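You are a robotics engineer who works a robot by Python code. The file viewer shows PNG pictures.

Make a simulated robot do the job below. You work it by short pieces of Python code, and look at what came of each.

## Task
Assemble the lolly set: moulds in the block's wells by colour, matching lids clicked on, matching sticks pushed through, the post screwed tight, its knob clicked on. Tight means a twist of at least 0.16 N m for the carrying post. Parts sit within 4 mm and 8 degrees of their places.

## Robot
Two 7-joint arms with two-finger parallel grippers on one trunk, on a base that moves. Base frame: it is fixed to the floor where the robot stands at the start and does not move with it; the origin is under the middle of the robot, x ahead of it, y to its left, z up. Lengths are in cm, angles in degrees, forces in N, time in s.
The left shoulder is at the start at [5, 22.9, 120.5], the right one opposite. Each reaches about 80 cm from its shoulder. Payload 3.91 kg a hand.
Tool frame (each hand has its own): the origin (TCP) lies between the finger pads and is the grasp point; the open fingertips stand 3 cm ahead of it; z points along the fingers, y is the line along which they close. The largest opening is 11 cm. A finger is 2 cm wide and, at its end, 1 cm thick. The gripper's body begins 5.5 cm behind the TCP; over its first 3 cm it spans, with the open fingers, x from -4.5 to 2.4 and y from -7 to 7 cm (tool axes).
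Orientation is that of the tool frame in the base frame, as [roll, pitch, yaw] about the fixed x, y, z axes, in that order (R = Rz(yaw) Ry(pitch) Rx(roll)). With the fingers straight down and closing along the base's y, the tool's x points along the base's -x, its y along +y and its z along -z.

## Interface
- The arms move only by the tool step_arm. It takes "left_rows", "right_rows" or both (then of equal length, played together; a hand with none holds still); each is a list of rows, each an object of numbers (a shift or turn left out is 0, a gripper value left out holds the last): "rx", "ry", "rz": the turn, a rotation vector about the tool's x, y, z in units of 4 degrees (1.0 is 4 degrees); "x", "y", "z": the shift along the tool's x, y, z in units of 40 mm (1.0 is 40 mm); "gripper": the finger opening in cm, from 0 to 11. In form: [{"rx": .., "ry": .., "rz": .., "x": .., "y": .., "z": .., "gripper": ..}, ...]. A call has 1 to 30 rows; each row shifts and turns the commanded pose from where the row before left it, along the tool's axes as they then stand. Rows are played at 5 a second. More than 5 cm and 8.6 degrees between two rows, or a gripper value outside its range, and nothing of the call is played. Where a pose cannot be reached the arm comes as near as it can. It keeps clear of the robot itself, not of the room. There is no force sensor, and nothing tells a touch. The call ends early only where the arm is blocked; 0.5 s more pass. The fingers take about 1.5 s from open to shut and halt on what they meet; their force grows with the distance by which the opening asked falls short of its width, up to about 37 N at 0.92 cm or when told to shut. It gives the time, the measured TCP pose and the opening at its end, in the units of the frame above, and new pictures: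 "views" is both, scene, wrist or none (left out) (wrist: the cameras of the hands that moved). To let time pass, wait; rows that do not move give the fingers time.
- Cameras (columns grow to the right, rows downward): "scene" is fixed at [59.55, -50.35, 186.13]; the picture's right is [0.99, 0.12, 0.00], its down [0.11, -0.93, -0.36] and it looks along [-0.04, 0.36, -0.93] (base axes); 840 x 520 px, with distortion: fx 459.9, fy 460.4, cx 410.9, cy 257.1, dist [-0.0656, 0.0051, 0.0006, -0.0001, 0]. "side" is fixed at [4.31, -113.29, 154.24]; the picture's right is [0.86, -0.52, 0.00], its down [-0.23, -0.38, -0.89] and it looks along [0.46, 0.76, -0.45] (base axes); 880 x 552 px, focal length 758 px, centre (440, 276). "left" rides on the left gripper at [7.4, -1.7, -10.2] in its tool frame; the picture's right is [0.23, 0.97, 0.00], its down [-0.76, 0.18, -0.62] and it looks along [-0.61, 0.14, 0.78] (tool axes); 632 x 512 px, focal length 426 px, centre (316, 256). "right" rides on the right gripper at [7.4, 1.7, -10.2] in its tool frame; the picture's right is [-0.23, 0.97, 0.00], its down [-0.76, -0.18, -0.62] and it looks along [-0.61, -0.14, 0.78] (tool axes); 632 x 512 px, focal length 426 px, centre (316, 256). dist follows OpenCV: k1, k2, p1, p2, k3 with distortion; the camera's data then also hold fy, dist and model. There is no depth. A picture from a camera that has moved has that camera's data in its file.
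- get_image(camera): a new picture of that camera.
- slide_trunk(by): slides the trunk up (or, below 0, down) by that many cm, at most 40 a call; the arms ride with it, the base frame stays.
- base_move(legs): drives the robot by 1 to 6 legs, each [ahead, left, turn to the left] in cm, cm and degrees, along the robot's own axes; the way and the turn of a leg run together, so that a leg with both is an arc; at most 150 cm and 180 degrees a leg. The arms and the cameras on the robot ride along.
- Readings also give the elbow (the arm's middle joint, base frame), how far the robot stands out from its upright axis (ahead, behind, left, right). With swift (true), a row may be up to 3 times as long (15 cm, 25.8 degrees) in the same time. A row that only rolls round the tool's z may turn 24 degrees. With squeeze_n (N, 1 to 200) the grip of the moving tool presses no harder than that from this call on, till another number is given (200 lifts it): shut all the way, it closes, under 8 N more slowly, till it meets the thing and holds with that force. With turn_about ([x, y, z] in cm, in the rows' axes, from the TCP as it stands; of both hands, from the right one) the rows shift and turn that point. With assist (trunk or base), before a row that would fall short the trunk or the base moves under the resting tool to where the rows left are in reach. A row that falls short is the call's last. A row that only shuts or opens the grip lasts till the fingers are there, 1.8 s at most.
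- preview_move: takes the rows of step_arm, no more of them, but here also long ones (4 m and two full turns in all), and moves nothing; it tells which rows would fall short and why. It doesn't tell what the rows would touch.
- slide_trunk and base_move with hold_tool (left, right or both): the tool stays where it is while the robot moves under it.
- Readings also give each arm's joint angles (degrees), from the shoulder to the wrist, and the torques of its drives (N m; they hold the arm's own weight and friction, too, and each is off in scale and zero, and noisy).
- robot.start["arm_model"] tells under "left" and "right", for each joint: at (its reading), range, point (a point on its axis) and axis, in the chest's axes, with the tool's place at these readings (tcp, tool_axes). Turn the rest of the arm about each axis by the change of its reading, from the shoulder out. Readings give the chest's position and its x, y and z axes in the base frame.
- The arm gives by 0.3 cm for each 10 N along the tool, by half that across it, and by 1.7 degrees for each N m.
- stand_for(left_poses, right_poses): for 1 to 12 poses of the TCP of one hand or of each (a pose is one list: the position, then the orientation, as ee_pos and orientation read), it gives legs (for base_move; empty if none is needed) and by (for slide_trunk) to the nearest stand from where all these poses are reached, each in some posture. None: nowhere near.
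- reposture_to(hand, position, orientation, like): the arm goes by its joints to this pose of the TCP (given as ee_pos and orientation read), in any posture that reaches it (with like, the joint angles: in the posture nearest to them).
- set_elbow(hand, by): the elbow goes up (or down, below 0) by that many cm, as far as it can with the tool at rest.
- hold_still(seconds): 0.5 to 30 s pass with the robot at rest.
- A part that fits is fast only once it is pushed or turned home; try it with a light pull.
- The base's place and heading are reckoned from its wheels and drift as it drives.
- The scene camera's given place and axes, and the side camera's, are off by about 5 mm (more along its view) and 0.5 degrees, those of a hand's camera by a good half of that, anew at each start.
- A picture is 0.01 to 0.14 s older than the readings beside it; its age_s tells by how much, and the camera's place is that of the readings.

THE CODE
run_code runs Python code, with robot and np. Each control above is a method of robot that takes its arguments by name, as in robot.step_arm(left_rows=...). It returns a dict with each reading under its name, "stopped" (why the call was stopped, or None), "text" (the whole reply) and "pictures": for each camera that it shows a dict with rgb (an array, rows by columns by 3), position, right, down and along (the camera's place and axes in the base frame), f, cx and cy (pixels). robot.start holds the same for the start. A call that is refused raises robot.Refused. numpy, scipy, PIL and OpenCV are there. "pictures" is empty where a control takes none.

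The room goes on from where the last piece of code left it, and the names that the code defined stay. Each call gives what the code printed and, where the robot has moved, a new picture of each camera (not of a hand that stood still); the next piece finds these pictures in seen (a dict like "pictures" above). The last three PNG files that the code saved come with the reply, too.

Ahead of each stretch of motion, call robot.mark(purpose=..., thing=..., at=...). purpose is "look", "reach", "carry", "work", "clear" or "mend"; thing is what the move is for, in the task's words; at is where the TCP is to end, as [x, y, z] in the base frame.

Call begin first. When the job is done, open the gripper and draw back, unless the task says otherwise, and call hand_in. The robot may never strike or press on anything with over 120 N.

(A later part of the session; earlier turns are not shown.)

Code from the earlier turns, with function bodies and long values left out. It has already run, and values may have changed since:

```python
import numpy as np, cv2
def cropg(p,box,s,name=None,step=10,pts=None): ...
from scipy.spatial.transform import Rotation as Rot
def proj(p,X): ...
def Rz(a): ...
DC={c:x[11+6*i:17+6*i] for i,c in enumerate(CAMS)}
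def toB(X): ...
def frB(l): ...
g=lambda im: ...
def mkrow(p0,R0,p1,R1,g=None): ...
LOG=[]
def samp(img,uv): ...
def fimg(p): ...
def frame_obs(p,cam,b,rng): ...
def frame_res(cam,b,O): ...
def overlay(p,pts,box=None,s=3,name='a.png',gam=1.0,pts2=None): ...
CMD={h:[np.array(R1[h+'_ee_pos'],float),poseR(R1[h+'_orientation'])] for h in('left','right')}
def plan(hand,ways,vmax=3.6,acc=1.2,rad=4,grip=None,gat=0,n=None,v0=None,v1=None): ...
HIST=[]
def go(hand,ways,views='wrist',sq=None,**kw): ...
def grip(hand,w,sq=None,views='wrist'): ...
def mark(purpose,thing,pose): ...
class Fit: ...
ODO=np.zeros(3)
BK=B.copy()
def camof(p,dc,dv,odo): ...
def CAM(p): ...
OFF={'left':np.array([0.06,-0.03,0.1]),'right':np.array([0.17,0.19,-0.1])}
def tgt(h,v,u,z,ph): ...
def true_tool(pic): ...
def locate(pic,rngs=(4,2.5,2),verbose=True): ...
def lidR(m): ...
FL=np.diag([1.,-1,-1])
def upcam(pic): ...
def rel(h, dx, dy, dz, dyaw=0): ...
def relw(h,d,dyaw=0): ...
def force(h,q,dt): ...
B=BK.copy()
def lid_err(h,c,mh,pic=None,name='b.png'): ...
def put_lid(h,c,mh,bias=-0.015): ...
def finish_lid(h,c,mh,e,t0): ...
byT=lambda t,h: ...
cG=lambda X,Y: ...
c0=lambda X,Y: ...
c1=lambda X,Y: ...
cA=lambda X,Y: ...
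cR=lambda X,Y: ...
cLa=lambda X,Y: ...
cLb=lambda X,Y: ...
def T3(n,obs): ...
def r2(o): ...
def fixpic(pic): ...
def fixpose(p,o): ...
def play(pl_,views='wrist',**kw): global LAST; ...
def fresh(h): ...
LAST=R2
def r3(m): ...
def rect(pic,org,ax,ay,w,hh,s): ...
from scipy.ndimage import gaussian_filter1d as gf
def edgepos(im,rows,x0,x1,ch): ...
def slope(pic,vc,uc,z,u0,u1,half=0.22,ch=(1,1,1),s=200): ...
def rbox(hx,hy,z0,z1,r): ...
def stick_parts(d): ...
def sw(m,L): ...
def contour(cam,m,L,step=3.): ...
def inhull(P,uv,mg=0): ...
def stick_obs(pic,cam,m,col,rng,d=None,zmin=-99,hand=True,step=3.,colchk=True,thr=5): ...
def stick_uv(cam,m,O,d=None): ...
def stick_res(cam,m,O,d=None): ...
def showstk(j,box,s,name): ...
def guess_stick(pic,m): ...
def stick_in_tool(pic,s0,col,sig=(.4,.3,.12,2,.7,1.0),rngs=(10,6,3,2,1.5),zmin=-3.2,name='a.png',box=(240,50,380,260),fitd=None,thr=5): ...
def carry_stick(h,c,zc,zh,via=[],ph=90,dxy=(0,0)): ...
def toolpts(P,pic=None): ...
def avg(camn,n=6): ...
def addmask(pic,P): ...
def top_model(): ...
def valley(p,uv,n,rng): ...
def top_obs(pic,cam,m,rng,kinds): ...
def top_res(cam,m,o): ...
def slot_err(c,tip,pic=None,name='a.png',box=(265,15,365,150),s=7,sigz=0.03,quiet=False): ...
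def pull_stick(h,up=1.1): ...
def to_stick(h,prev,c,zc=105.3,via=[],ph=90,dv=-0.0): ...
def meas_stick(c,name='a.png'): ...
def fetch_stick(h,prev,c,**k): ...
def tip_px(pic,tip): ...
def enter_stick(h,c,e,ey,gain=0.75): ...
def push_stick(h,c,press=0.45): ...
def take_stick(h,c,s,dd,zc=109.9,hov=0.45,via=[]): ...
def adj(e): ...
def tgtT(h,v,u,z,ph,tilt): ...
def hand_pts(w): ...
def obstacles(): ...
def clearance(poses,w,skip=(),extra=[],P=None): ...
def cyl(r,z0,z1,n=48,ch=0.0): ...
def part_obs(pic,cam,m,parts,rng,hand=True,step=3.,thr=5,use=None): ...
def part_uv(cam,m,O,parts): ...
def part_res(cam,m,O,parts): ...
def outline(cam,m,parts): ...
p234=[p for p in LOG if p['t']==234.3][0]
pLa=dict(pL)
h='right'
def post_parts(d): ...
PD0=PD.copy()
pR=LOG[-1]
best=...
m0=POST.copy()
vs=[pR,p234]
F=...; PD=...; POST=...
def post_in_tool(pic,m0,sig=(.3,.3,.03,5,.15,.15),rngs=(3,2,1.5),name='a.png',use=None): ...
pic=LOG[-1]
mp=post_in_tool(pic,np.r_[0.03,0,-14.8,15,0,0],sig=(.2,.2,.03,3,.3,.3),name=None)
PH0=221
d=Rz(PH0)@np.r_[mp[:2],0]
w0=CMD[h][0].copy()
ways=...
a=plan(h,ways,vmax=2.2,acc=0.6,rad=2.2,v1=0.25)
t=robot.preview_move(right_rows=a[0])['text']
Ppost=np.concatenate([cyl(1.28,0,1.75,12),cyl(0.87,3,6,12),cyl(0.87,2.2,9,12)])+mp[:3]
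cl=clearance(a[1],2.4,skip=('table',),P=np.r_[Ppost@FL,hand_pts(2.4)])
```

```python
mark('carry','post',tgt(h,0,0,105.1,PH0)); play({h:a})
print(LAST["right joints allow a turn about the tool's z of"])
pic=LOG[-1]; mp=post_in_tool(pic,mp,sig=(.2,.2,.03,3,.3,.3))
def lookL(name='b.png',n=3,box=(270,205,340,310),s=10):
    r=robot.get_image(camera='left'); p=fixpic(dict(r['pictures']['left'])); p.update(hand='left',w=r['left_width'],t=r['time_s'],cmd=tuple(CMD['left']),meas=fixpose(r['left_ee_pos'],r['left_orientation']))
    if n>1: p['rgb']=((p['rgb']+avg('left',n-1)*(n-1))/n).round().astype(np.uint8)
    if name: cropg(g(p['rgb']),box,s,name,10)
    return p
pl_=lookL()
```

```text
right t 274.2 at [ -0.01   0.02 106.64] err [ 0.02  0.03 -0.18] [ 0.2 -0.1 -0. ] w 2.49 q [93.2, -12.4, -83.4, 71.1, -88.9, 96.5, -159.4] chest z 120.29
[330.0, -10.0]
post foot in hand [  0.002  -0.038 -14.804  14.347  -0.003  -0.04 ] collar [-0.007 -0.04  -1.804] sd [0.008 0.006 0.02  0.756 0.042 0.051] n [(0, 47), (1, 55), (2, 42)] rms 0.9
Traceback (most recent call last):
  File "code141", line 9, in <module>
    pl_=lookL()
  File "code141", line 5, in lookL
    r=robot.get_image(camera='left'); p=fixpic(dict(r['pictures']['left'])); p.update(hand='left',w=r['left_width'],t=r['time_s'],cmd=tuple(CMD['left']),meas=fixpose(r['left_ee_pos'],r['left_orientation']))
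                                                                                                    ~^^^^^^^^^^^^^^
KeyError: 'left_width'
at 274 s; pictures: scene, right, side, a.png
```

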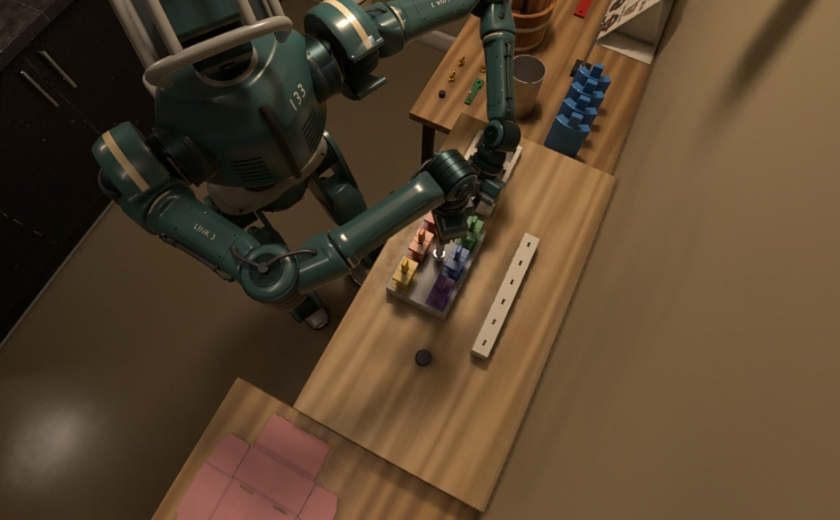

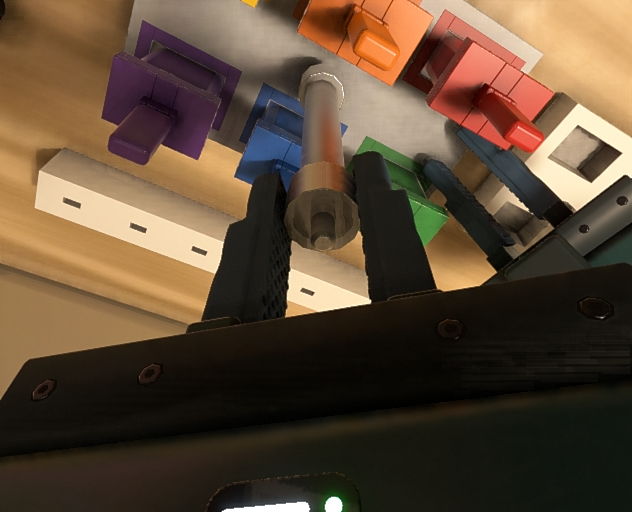

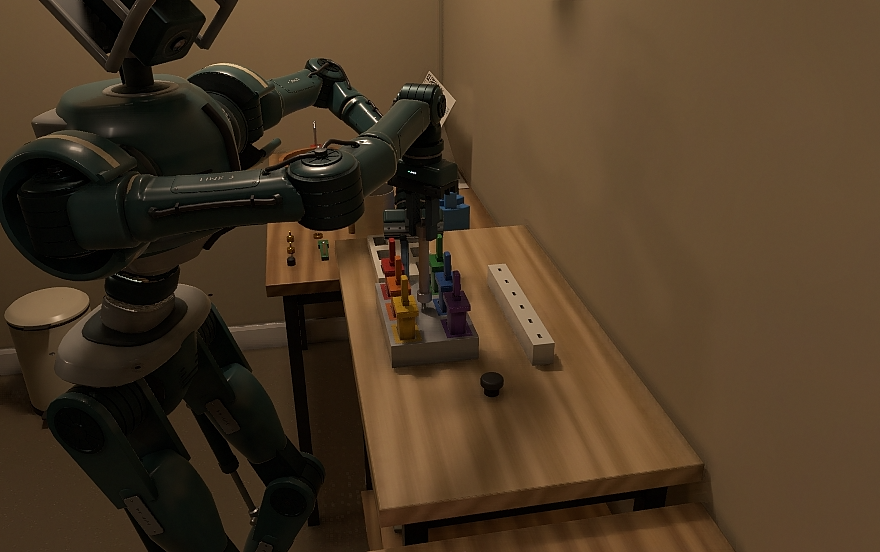

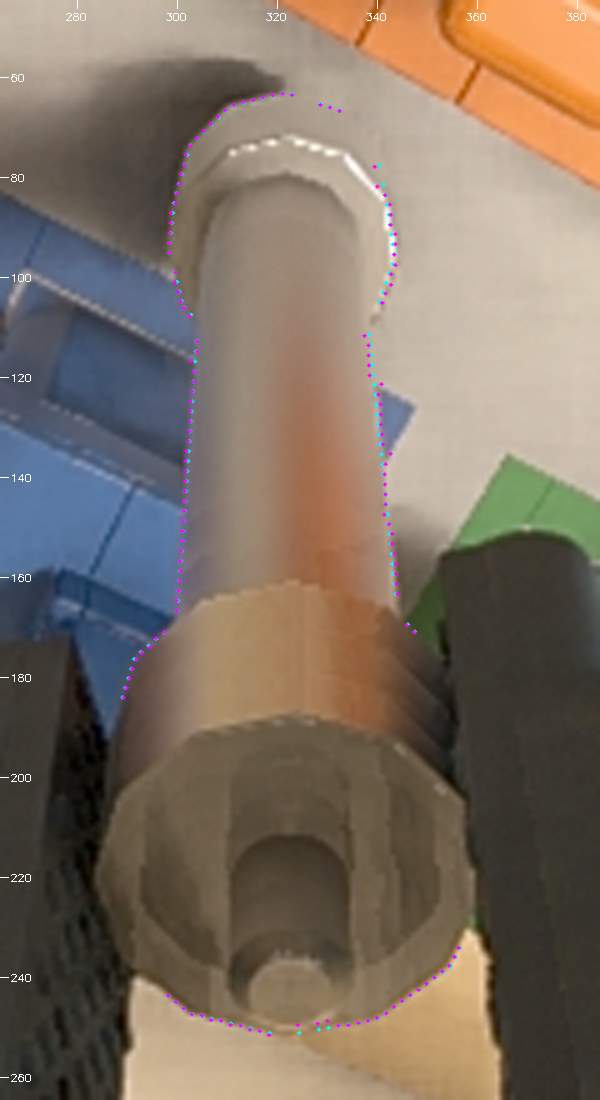

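```python
def lookL(name='b.png',n=3,box=(270,205,340,310),s=10):
    r=robot.get_image(camera='left'); p=fixpic(dict(r['pictures']['left'])); p.update(hand='left',w=2.0,t=LAST['time_s'],cmd=tuple(CMD['left']),meas=fixpose(LAST['left_ee_pos'],LAST['left_orientation']))
    if n>1: p['rgb']=((p['rgb']+avg('left',n-1)*(n-1))/n).round().astype(np.uint8)
    if name: cropg(g(p['rgb']),box,s,name,10)
    return p
def foot_pos(pic,mp,verbose=True):
    addmask(pic,sw(mp,cyl(1.3,0,14,12))); pic['dv']=np.zeros(6); hh=pic['hand']
    for rng in (6,4,2.5,2,1.5):
        O=frame_obs(pic,CAM(pic),BK,rng)
        F=Fit();F.add('v',pic['dv'],[.1]*3+[.07]*3,np.array([0,.08,.1,.02,.07,-.05]));F.term(['v'],lambda dv:frame_res(camof(pic,DC[hh],dv,ODO),BK,O)/0.6);F.solve(4);pic['dv']=F.v['v']
    pic['mask']=pic['mask0']; p,R=true_tool(pic); Ru=R@FL; f=toB(p+Ru@mp[:3]); up=(Ru@lidR(mp))[:,2]@Rz(B[3])*57.3
    print('foot',f,'lean',up[:2].round(2),'tool',toB(p),'off',((p-pic['cmd'][0])@Rz(B[3])).round(2),'n',len(F.rs[0]),'rms',np.sqrt(np.mean(F.rs[0]**2)).round(2),'sd',F.sd['v'].round(3)); return f
f=foot_pos(pic,mp)
pl_=lookL(None); locate(pl_)
cl=CAM(pl_); 
overlay(pl_,np.r_[outline(cl,np.r_[frB([0,0,90.26]),0,0,0],[cyl(0.35,0,1.36,ch=.08)]),outline(cl,np.r_[frB(f),0,0,0],[cyl(1.25,0,1.75)])],(268,215,338,305),12,'b.png',0.7);
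```

```text
foot [ 0.107 -0.031 92.003] lean [-0.01  0.02] tool [  0.123  -0.061 106.807] off [ 0.16 -0.04 -0.01] n 37 rms 0.33 sd [0.035 0.035 0.031 0.066 0.061 0.051]
located [ 0.312 11.491 93.251] rot [-0.178  0.03   0.071] off [ 0.172 -0.049  0.771] dv [ 0.032  0.026  0.09   0.029  0.05  -0.028] n 19 rms 0.282
at 274 s; pictures: b.png
```

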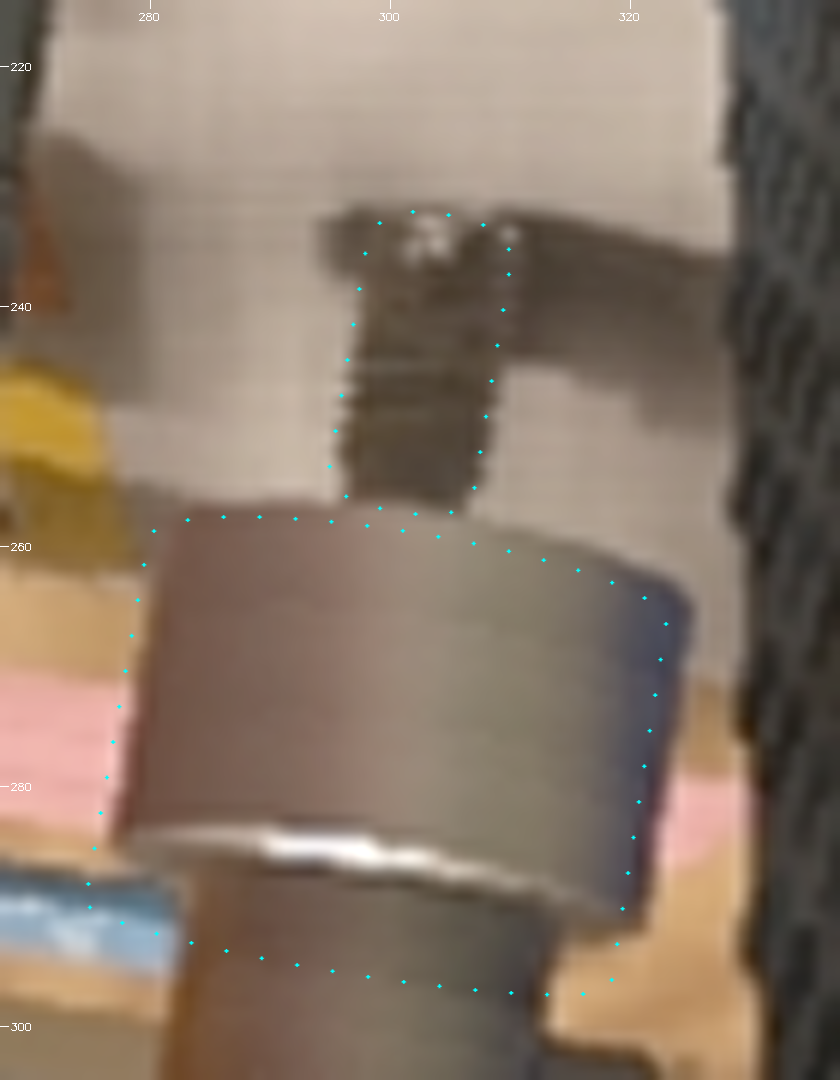

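```python
def foot_left(name='b.png',z0=91.9):
    p=lookL(None); p['dv']=pl_['dv'].copy(); cam=CAM(p)
    out=[]
    # side edges of the foot collar and its lower near edge
    m=np.r_[frB([0.05,0,z0]),0,0,0]; parts=[cyl(1.255,0,1.5,48,0.03)]
    for rng in (6,3,2):
        O=part_obs(p,cam,m,parts,rng,hand=False,step=1.5,thr=6); k,i0,i1,t,q,n=O[0]; X=parts[0][i0]*(1-t)+parts[0][i1]*t; ok=(X[:,2]<1.2)
        O=[(k,i0[ok],i1[ok],t[ok],q[ok],n[ok])]
        F=Fit();F.add('x',np.array([toB(m[:3])[0],m[2]]),[1,1]);mm=lambda x:np.r_[frB([x[0],0,x[1]]),0,0,0];F.term(['x'],lambda x:part_res(cam,mm(x),O,parts));F.solve(4); m=mm(F.v['x'])
    print('left view: foot v,z',F.v['x']-[SV0,0],'rms',np.sqrt(np.mean(F.rs[0]**2)).round(2),'left tool',toB(true_tool(p)[0]))
    if name: overlay(p,np.concatenate(part_uv(cam,m,O,parts)),(268,210,338,300),10,name,0.7,pts2=O[0][4])
    return F.v['x']-[SV0,0],p
# the stud as the left camera saw it
cam=CAM(pLa); parts=[cyl(0.345,0,1.36,48,0.08)]; m=np.r_[frB([0,0,90.26]),0,0,0]; O=part_obs(pLa,cam,m,parts,2,hand=False,step=1.5)
F=Fit();F.add('x',np.array([0,90.26,1.36,0.345]),[1,1,1,1]);F.term(['x'],lambda x:part_res(cam,np.r_[frB([x[0],0,x[1]]),0,0,0],O,[cyl(x[3],0,x[2],48,0.08)]));F.solve(4);print('stud',F.v['x']); SV0=F.v['x'][0]
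x,_=foot_left(None)
go(h,[relw(h,[-0.85*x[0],0.0,-0.05])],vmax=0.1,acc=0.3,v0=0.08,v1=0.08)
f=foot_pos(LOG[-1],mp); x,_=foot_left()
```

```text
stud [ 0.029 90.265  1.367  0.361]
left view: foot v,z [ 0.178 91.895] rms 1.1 left tool [ 0.312 11.491 93.251]
right t 275.1 at [ -0.24  -0.04 106.74] err [-0.05 -0.03 -0.03] [ 0.2 -0.1 -0. ] w 2.49 q [93.1, -12.1, -83.4, 71.9, -88.9, 96.5, -158.9] chest z 120.29
foot [-0.098 -0.036 91.913] lean [0.02 0.02] tool [ -0.072  -0.066 106.717] off [ 0.11 -0.05 -0.05] n 38 rms 0.44 sd [0.035 0.034 0.03  0.066 0.061 0.05 ]
left view: foot v,z [-0.044 91.808] rms 0.76 left tool [ 0.312 11.491 93.251]
at 275 s; pictures: scene, side, b.png
```

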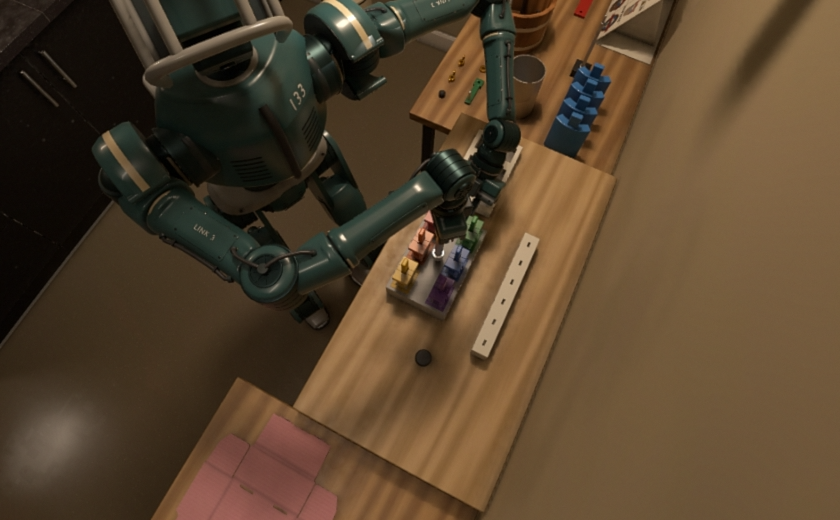

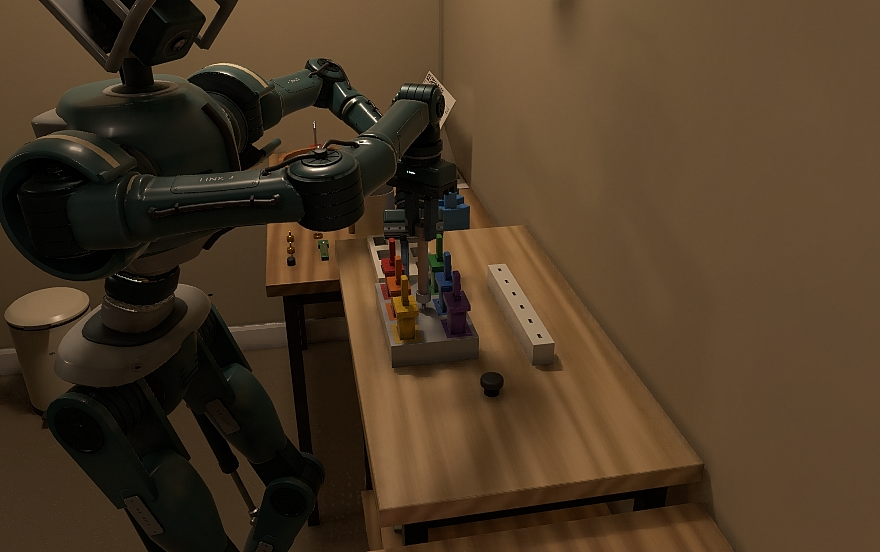

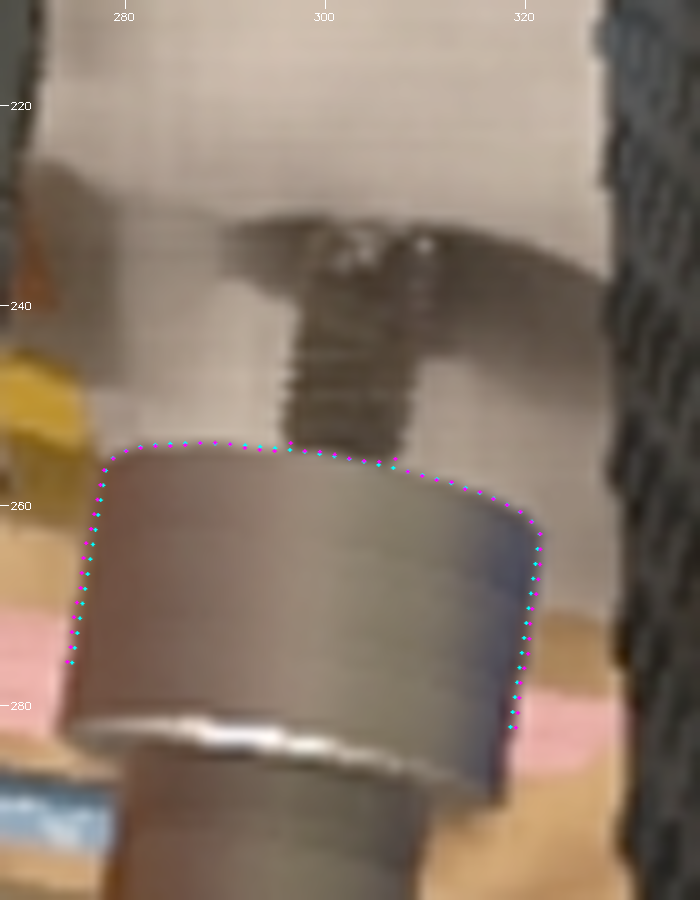

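```python
t0R=HIST[-1][6]
go(h,[relw(h,[0.025,0.01,-0.1]),relw(h,[0.025,0.01,-0.58])],vmax=0.16,acc=0.3,v0=0.1,v1=0.12,rad=0.03)
f=foot_pos(LOG[-1],mp); x,_=foot_left(z0=91.5); print('force',force(h,HIST[-1][7],np.array(HIST[-1][6])-t0R),HIST[-1][6])
```

```text
right t 276.2 at [ -0.21   0.07 106.17] err [-0.05  0.08 -0.02] [ 0.1 -0.2 -0. ] w 2.49 q [92.7, -12.1, -83.8, 71.8, -89.3, 96.1, -159.0] chest z 120.29
foot [-0.031 -0.038 91.451] lean [0.01 0.01] tool [ -0.01   -0.07  106.255] off [ 0.15 -0.06  0.07] n 43 rms 0.31 sd [0.035 0.033 0.03  0.066 0.061 0.048]
left view: foot v,z [ 0.039 91.354] rms 1.12 left tool [ 0.312 11.491 93.25 ]
force [ 0.27  -0.203  0.284] [14.07, 1.03, 6.81, 0.48, -0.04, -0.22, 0.13]
at 276 s; pictures: scene, right, side, b.png
```

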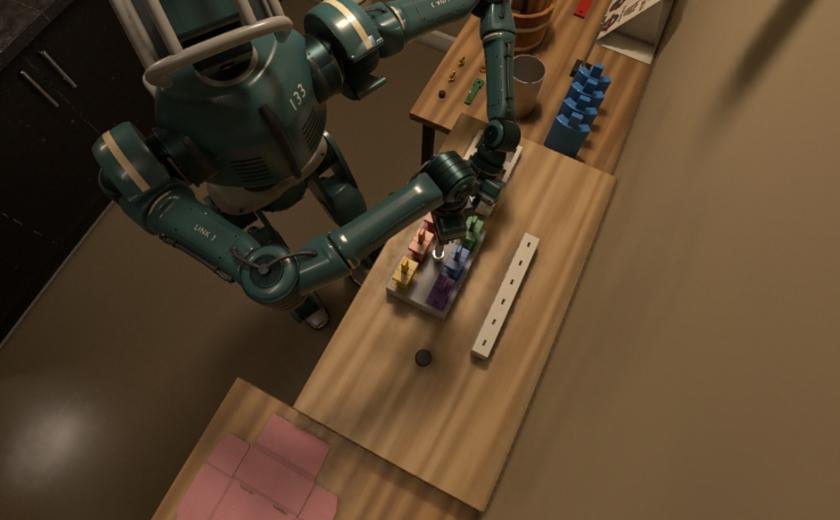

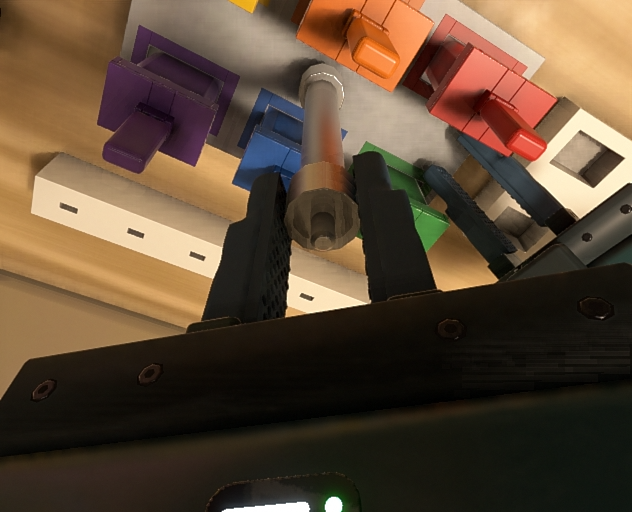

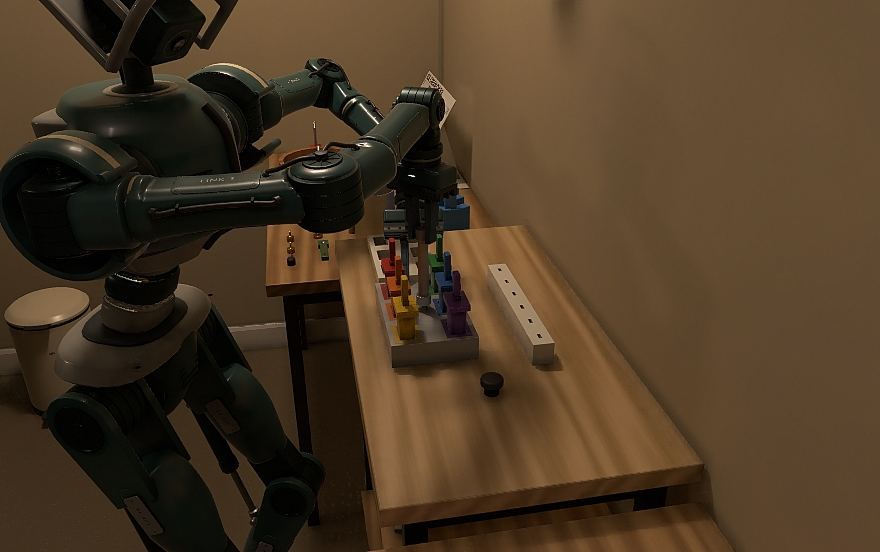

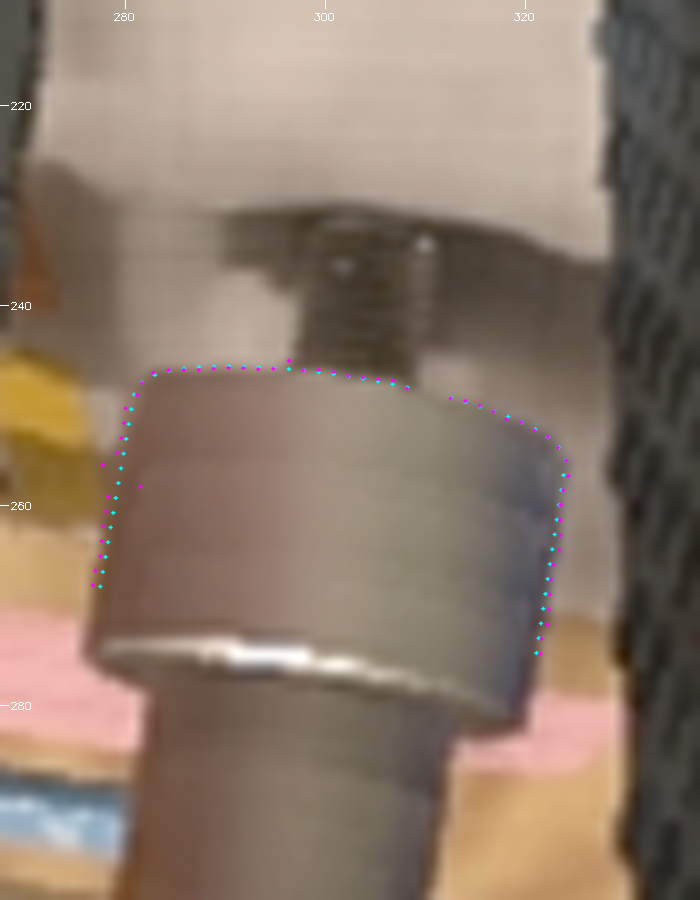

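```python
go(h,[relw(h,[-0.02,0.0,-0.85])],vmax=0.25,acc=0.3,v0=0.15,v1=0.12)
f=foot_pos(LOG[-1],mp); x,_=foot_left(z0=f[2]-0.1); print('force',force(h,HIST[-1][7],np.array(HIST[-1][6])-t0R),HIST[-1][6])
```

```text
right t 277.2 at [ -0.27  -0.07 105.61] err [-0.09 -0.07  0.27] [ 0.1  0.2 -0. ] w 2.49 q [92.1, -12.1, -84.3, 71.9, -89.5, 95.6, -159.0] chest z 120.3
foot [-0.134 -0.063 90.857] lean [0.16 0.13] tool [ -0.075  -0.066 105.661] off [ 0.1  -0.06  0.32] n 35 rms 0.3 sd [0.034 0.033 0.029 0.066 0.061 0.049]
left view: foot v,z [ 0.029 90.739] rms 1.6 left tool [ 0.308 11.488 93.248]
force [-2.506 -1.874  5.654] [12.53, 1.38, 5.44, -0.5, -0.32, -0.46, 0.05]
at 277 s; pictures: scene, right, side, b.png
```

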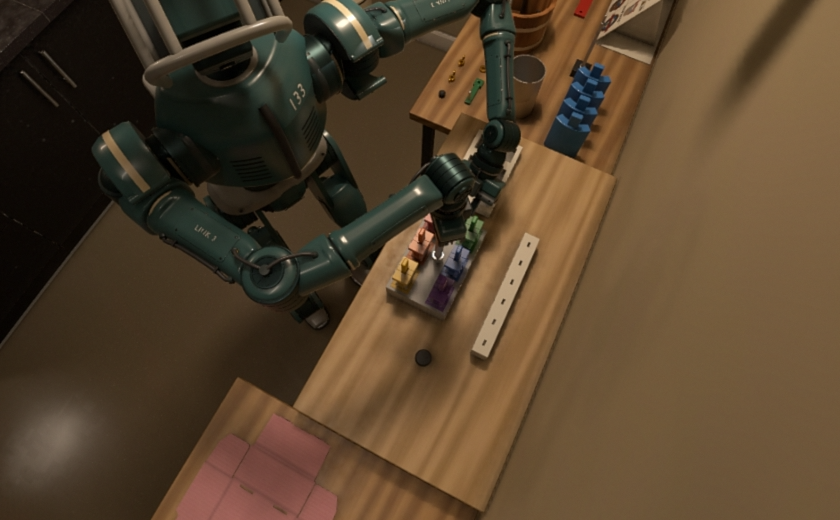

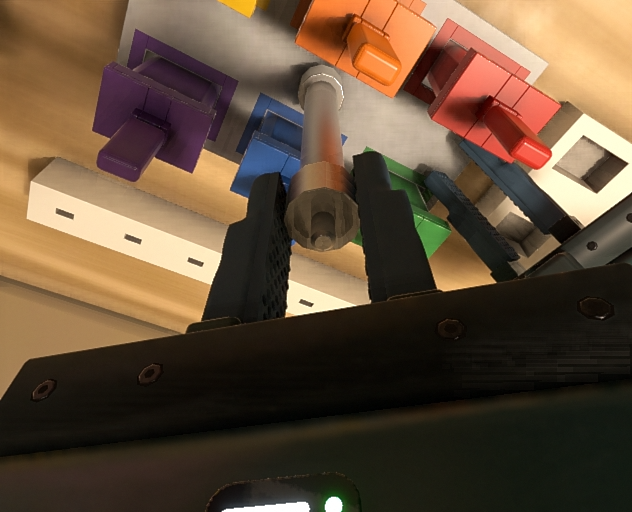

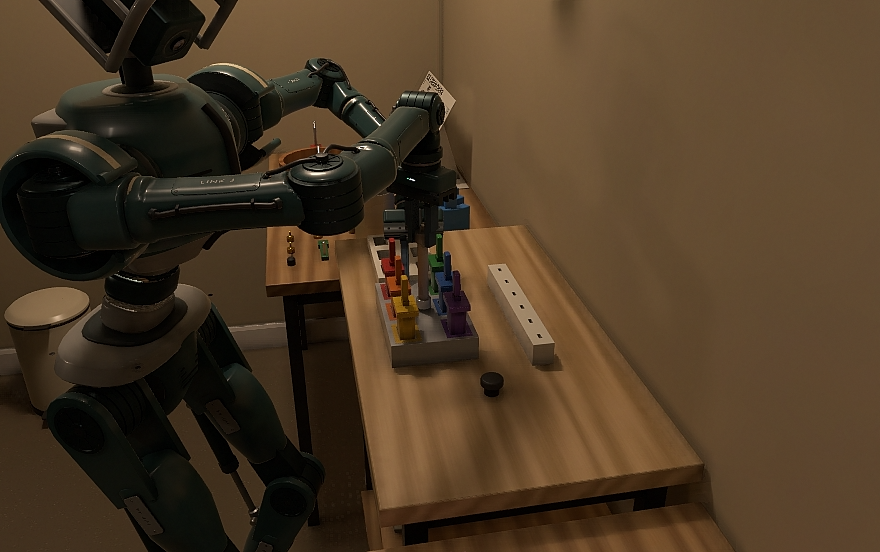

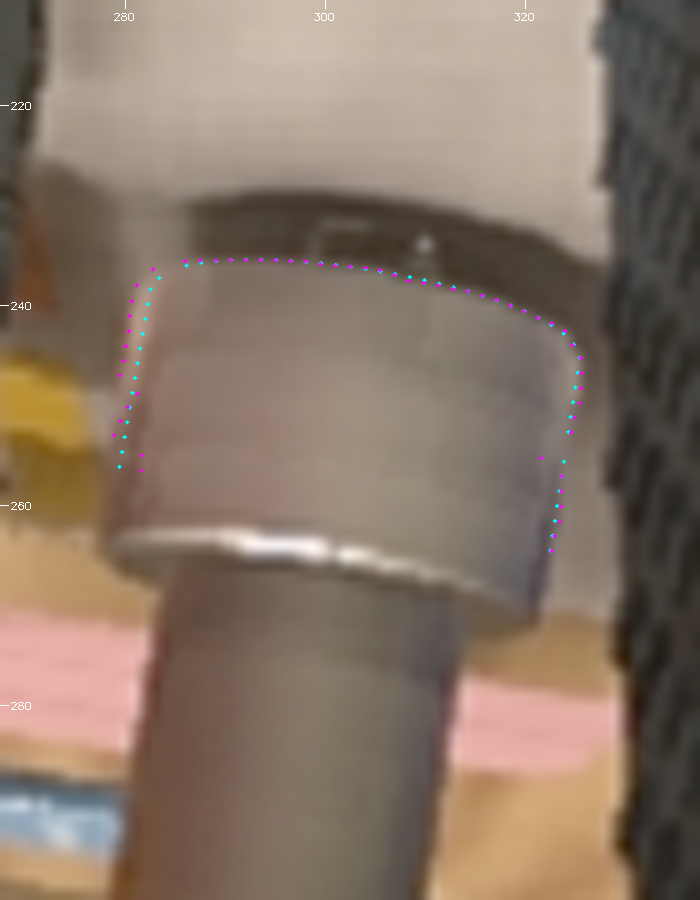

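```python
def roll_plan(h,deg,step=20,dz=0,ease=True):
    p,R=CMD[h]; rows=[];poses=[]
    if dz:
        p1=p+[0,0,dz]; rows.append(mkrow(p,R,p1,R)); p=p1; poses.append((p,R))
    n=int(np.ceil(abs(deg)/step)); w=np.ones(n+ (1 if ease and n>2 else 0)); 
    if ease and n>2: w[0]=w[-1]=0.5
    for a in deg*w/w.sum():
        R=R@Rot.from_euler('z',a,degrees=True).as_matrix(); rows.append({'rz':float(a/4)}); poses.append((p,R))
    return rows,poses
def report(h='right'):
    pic=LOG[-1]; m=post_in_tool(pic,mp,sig=(.2,.2,.05,6,.3,.3),name=None); f=foot_pos(pic,m); x,_=foot_left(z0=max(f[2]-0.1,90.26))
    print('force',force(h,HIST[-1][7],np.array(HIST[-1][6])-t0R),'torques',HIST[-1][6],'turn left',LAST["right joints allow a turn about the tool's z of"]); return m
print(t0R)
mark('work','post',tgt(h,0,0,105.2,0))
play({h:roll_plan(h,165,dz=-0.17)},squeeze_n=16)
m_=report()
```

```text
[14.32, 1.17, 6.72, 0.41, -0.07, -0.22, 0.14]
right t 279.9 at [ -0.13   0.18 105.61] err [0.05 0.18 0.44] [ 0.1 -0.6  0.2] w 2.56 q [93.3, -12.1, -85.8, 72.0, -88.4, 93.9, 6.0] chest z 120.3
post foot in hand [ -0.122   0.071 -14.824  14.277   0.54    0.322] collar [-0.021 -0.03  -1.825] sd [0.009 0.005 0.023 0.75  0.041 0.058] n [(0, 52), (1, 52), (2, 47)] rms 0.92
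foot [ 0.041  0.082 90.706] lean [ 0.01 -0.16] tool [  0.01    0.071 105.53 ] off [0.19 0.08 0.36] n 32 rms 0.47 sd [0.034 0.037 0.039 0.066 0.061 0.06 ]
left view: foot v,z [ 0.033 90.308] rms 1.46 left tool [ 0.3   11.491 93.25 ]
force [ 1.715  2.808 11.197] torques [9.98, 1.31, 3.2, 0.89, 0.16, 0.38, 0.16] turn left [160.0, -170.0]
at 280 s; pictures: scene, right, side, b.png
```

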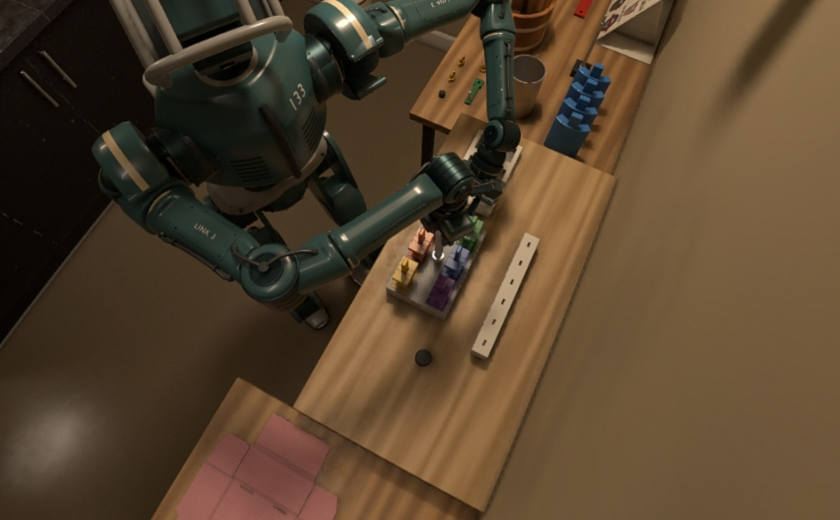

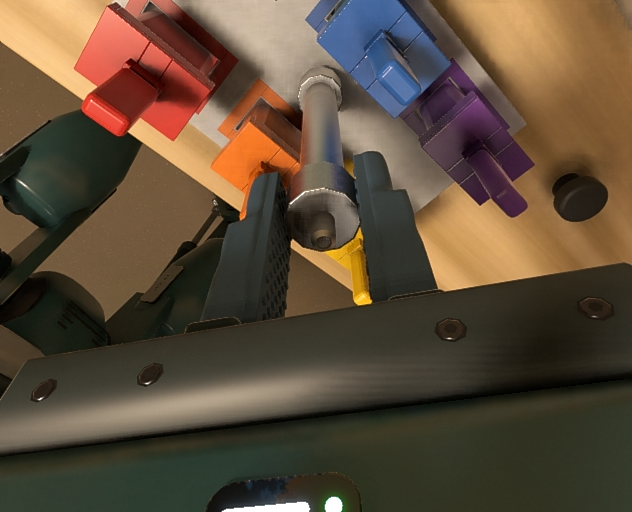

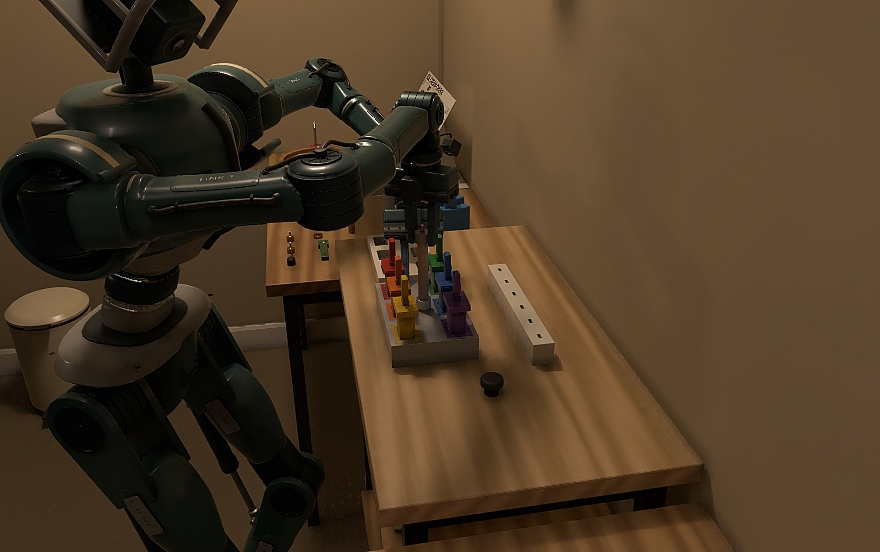

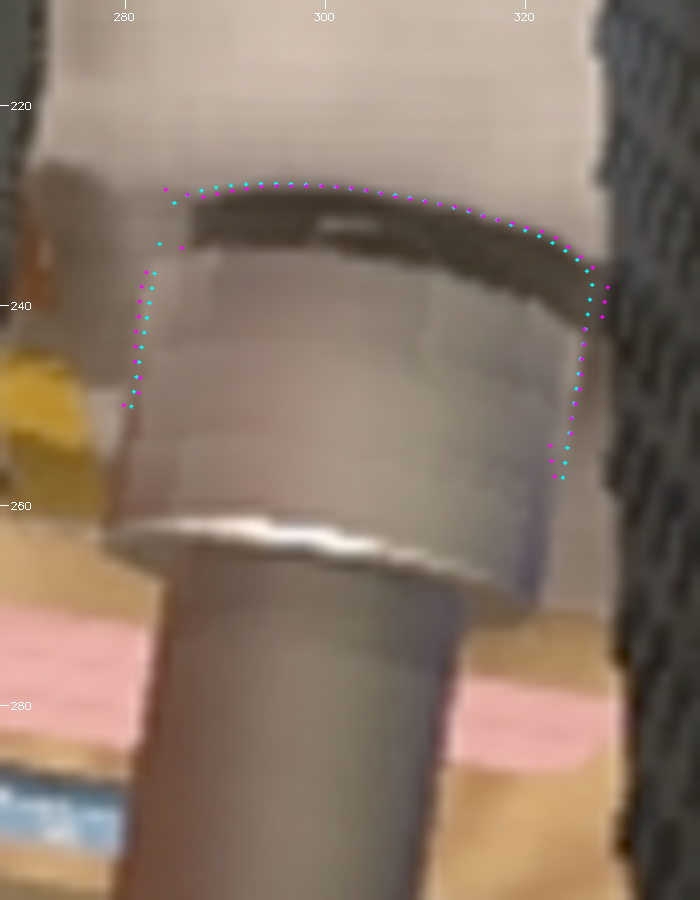

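```python
FZ=[]
def foot_z(name='b.png'):
    p=lookL(None); p['dv']=pl_['dv'].copy(); cam=CAM(p); z=FZ[-1][1] if FZ else 90.68
    ang=np.radians(np.linspace(-35,35,15)); L=np.c_[1.25*np.sin(ang),1.25*np.cos(ang),0*ang]
    zz=np.arange(z-0.35,z+0.2,0.005); F_=fimg(p)
    def prof(off): return np.array([samp(F_,proj(cam,np.array([frB([l[0]+0.04,l[1],zq+off]) for l in L]))).sum(1).mean() for zq in zz])
    a=gf(prof(0),4,order=1); b=gf(prof(1.5),4)
    k=np.argmax(a); k2=np.argmax(b); print('foot edge z',round(zz[k],3),'highlight-1.5',round(zz[k2],3),'| left',toB(true_tool(p)[0]).round(3)); FZ.append((LAST['time_s'],zz[k2],zz[k]))
    if name: cropg(g(p['rgb']),(268,210,338,290),10,name,10)
def report(h='right'):
    pic=LOG[-1]; m=post_in_tool(pic,mp,sig=(.2,.2,.05,6,.3,.3),name=None); f=foot_pos(pic,m); foot_z()
    print('force',force(h,HIST[-1][7],np.array(HIST[-1][6])-t0R),'torques',HIST[-1][6],'turn left',LAST["right joints allow a turn about the tool's z of"]); return m
foot_z(None)
play({h:roll_plan(h,158)})
m_=report()
```

```text
foot edge z 90.7 highlight-1.5 90.775 | left [ 0.3   11.491 93.25 ]
right t 282.0 at [ -0.25  -0.04 105.42] err [-0.07 -0.03  0.25] [-0.3 -0.4  0.3] w 2.56 q [93.5, -12.1, -86.3, 72.0, -88.0, 94.0, 164.0] chest z 120.33
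post foot in hand [ -0.048  -0.108 -14.821  13.952  -0.337   0.213] collar [-0.019 -0.022 -1.821] sd [0.008 0.005 0.022 0.781 0.041 0.055] n [(0, 53), (1, 54), (2, 47)] rms 0.8
foot [-0.023 -0.065 90.62 ] lean [-0.02  0.1 ] tool [ -0.021  -0.056 105.441] off [ 0.16 -0.05  0.27] n 22 rms 0.55 sd [0.034 0.042 0.053 0.066 0.065 0.067]
foot edge z 90.645 highlight-1.5 90.72 | left [ 0.304 11.488 93.255]
force [-0.3   -4.792  6.258] torques [12.47, -0.99, 5.32, 0.03, 0.08, -0.63, 0.16] turn left [10.0, -330.0]
at 282 s; pictures: scene, right, side, b.png
```

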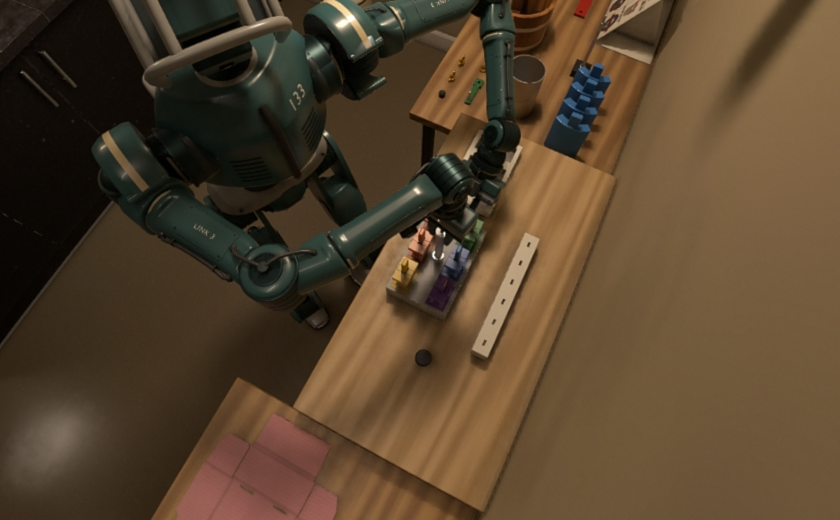

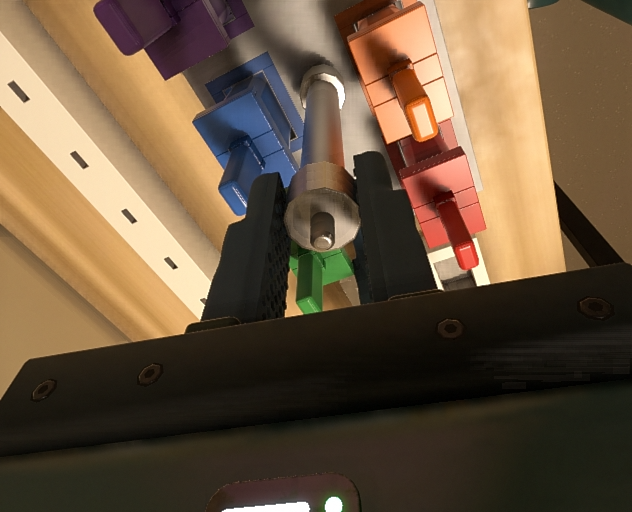

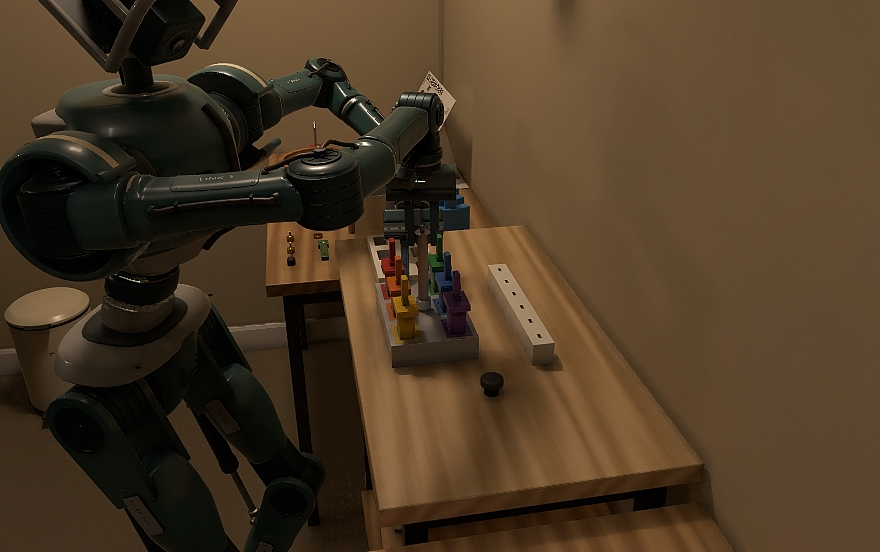

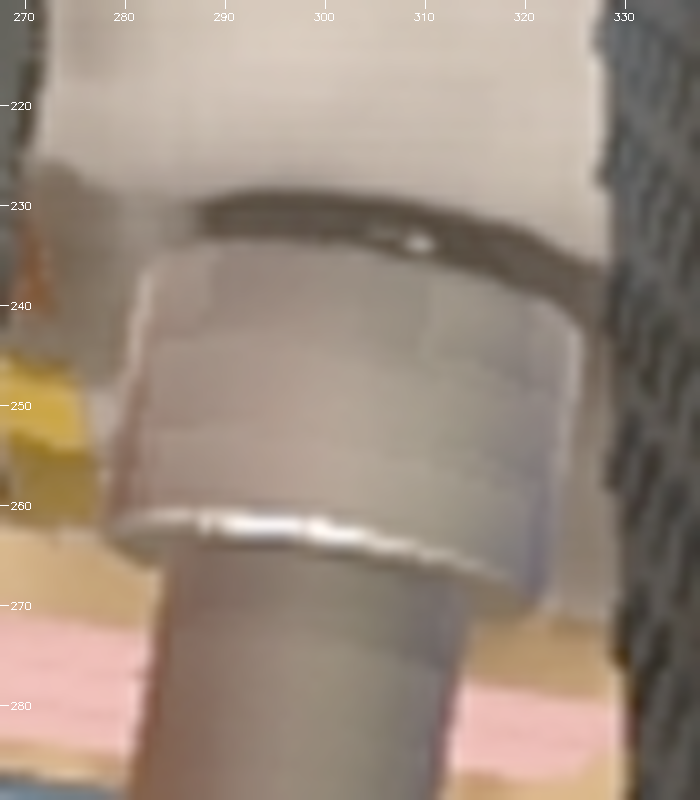

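```python
def rewind(deg=330):
    rows,poses=roll_plan(h,-deg,step=23.6); rows=[{'gripper':3.6}]+rows; poses=[tuple(CMD[h])]+poses
    play({h:(rows,poses)}); pic=LOG[-1]
    m=post_in_tool(pic,mp+[0,0,0.2,0,0,0],sig=(.3,.3,.15,6,.4,.4),rngs=(6,4,2.5,1.5)); foot_pos(pic,m); foot_z(None); print('torques',HIST[-1][6]); return m
m_=rewind()
```

```text
right t 286.2 at [ -0.24  -0.   105.18] err [-0.06  0.01  0.01] [ 0.1 -0.2  0.3] w 3.62 q [92.2, -11.8, -85.2, 72.5, -89.3, 94.6, -165.9] chest z 120.32
post foot in hand [ -0.01   -0.015 -14.446  13.528   0.024  -0.011] collar [-0.011 -0.021 -1.446] sd [0.007 0.005 0.016 0.543 0.03  0.046] n [(0, 57), (1, 56), (2, 97)] rms 0.86
foot [-0.052 -0.071 90.724] lean [-0.14 -0.01] tool [ -0.078  -0.098 105.17 ] off [ 0.1  -0.09  0.  ] n 28 rms 0.6 sd [0.034 0.035 0.032 0.066 0.062 0.06 ]
foot edge z 90.645 highlight-1.5 90.715 | left [ 0.309 11.488 93.25 ]
torques [13.54, 0.86, 6.54, 0.48, 0.0, -0.17, 0.13]
at 286 s; pictures: scene, right, side, a.png
```

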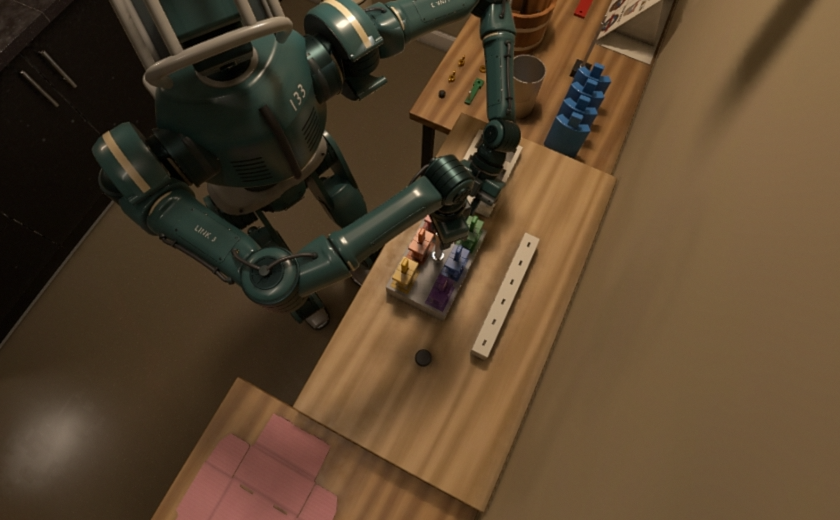

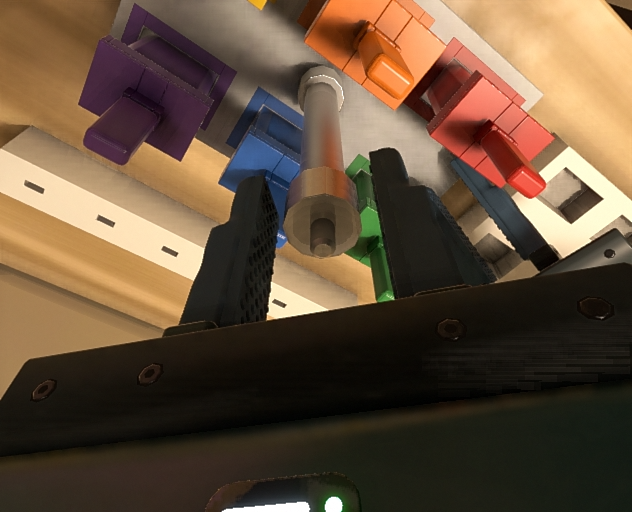

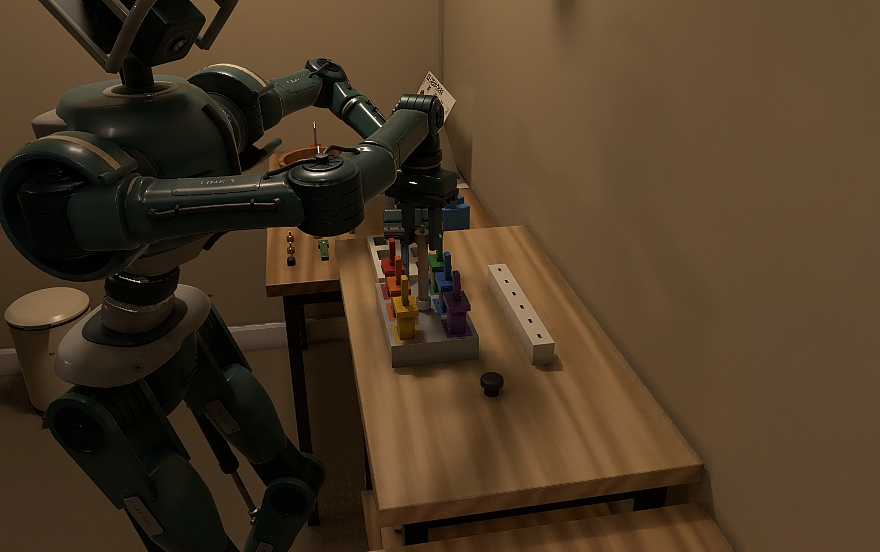

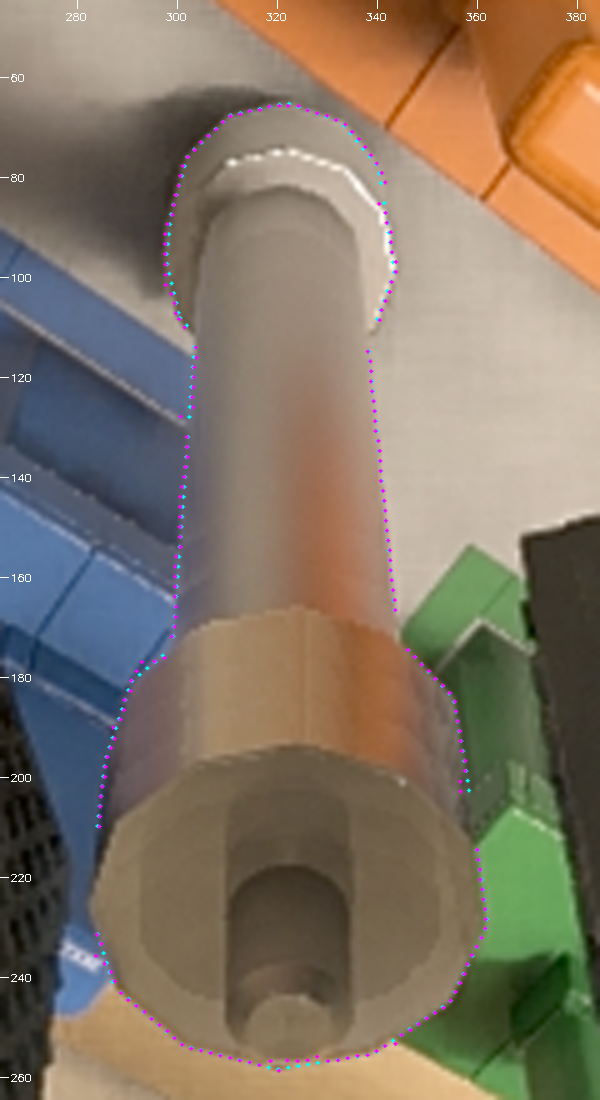

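```python
mp=m_.copy()
def stroke(deg=330,dz=-0.115,sq=16,step=22):
    rows,poses=roll_plan(h,deg,step=step,dz=dz); rows=[{'gripper':0.}]+rows; poses=[tuple(CMD[h])]+poses
    play({h:(rows,poses)},squeeze_n=sq); return report()
m_=stroke()
```

```text
right t 290.8 at [ -0.24  -0.1  105.14] err [-0.06 -0.09  0.09] [-0.2 -0.2  0.1] w 2.54 q [92.6, -12.2, -85.8, 72.0, -88.9, 94.6, 164.1] chest z 120.29
post foot in hand [ -0.104  -0.048 -14.504  15.173  -0.02    0.434] collar [-0.01  -0.018 -1.505] sd [0.008 0.005 0.022 0.771 0.042 0.055] n [(0, 53), (1, 56), (2, 46)] rms 0.88
foot [-0.022 -0.07  90.496] lean [-0.17  0.  ] tool [ -0.05   -0.072 105.001] off [ 0.13 -0.07 -0.05] n 18 rms 0.71 sd [0.034 0.043 0.057 0.067 0.066 0.068]
foot edge z 90.52 highlight-1.5 90.6 | left [ 0.309 11.48  93.246]
force [ 3.289 -1.53   0.18 ] torques [14.03, -0.87, 6.77, 1.26, 0.54, -0.27, 0.12] turn left [10.0, -330.0]
at 291 s; pictures: scene, right, side, b.png
```

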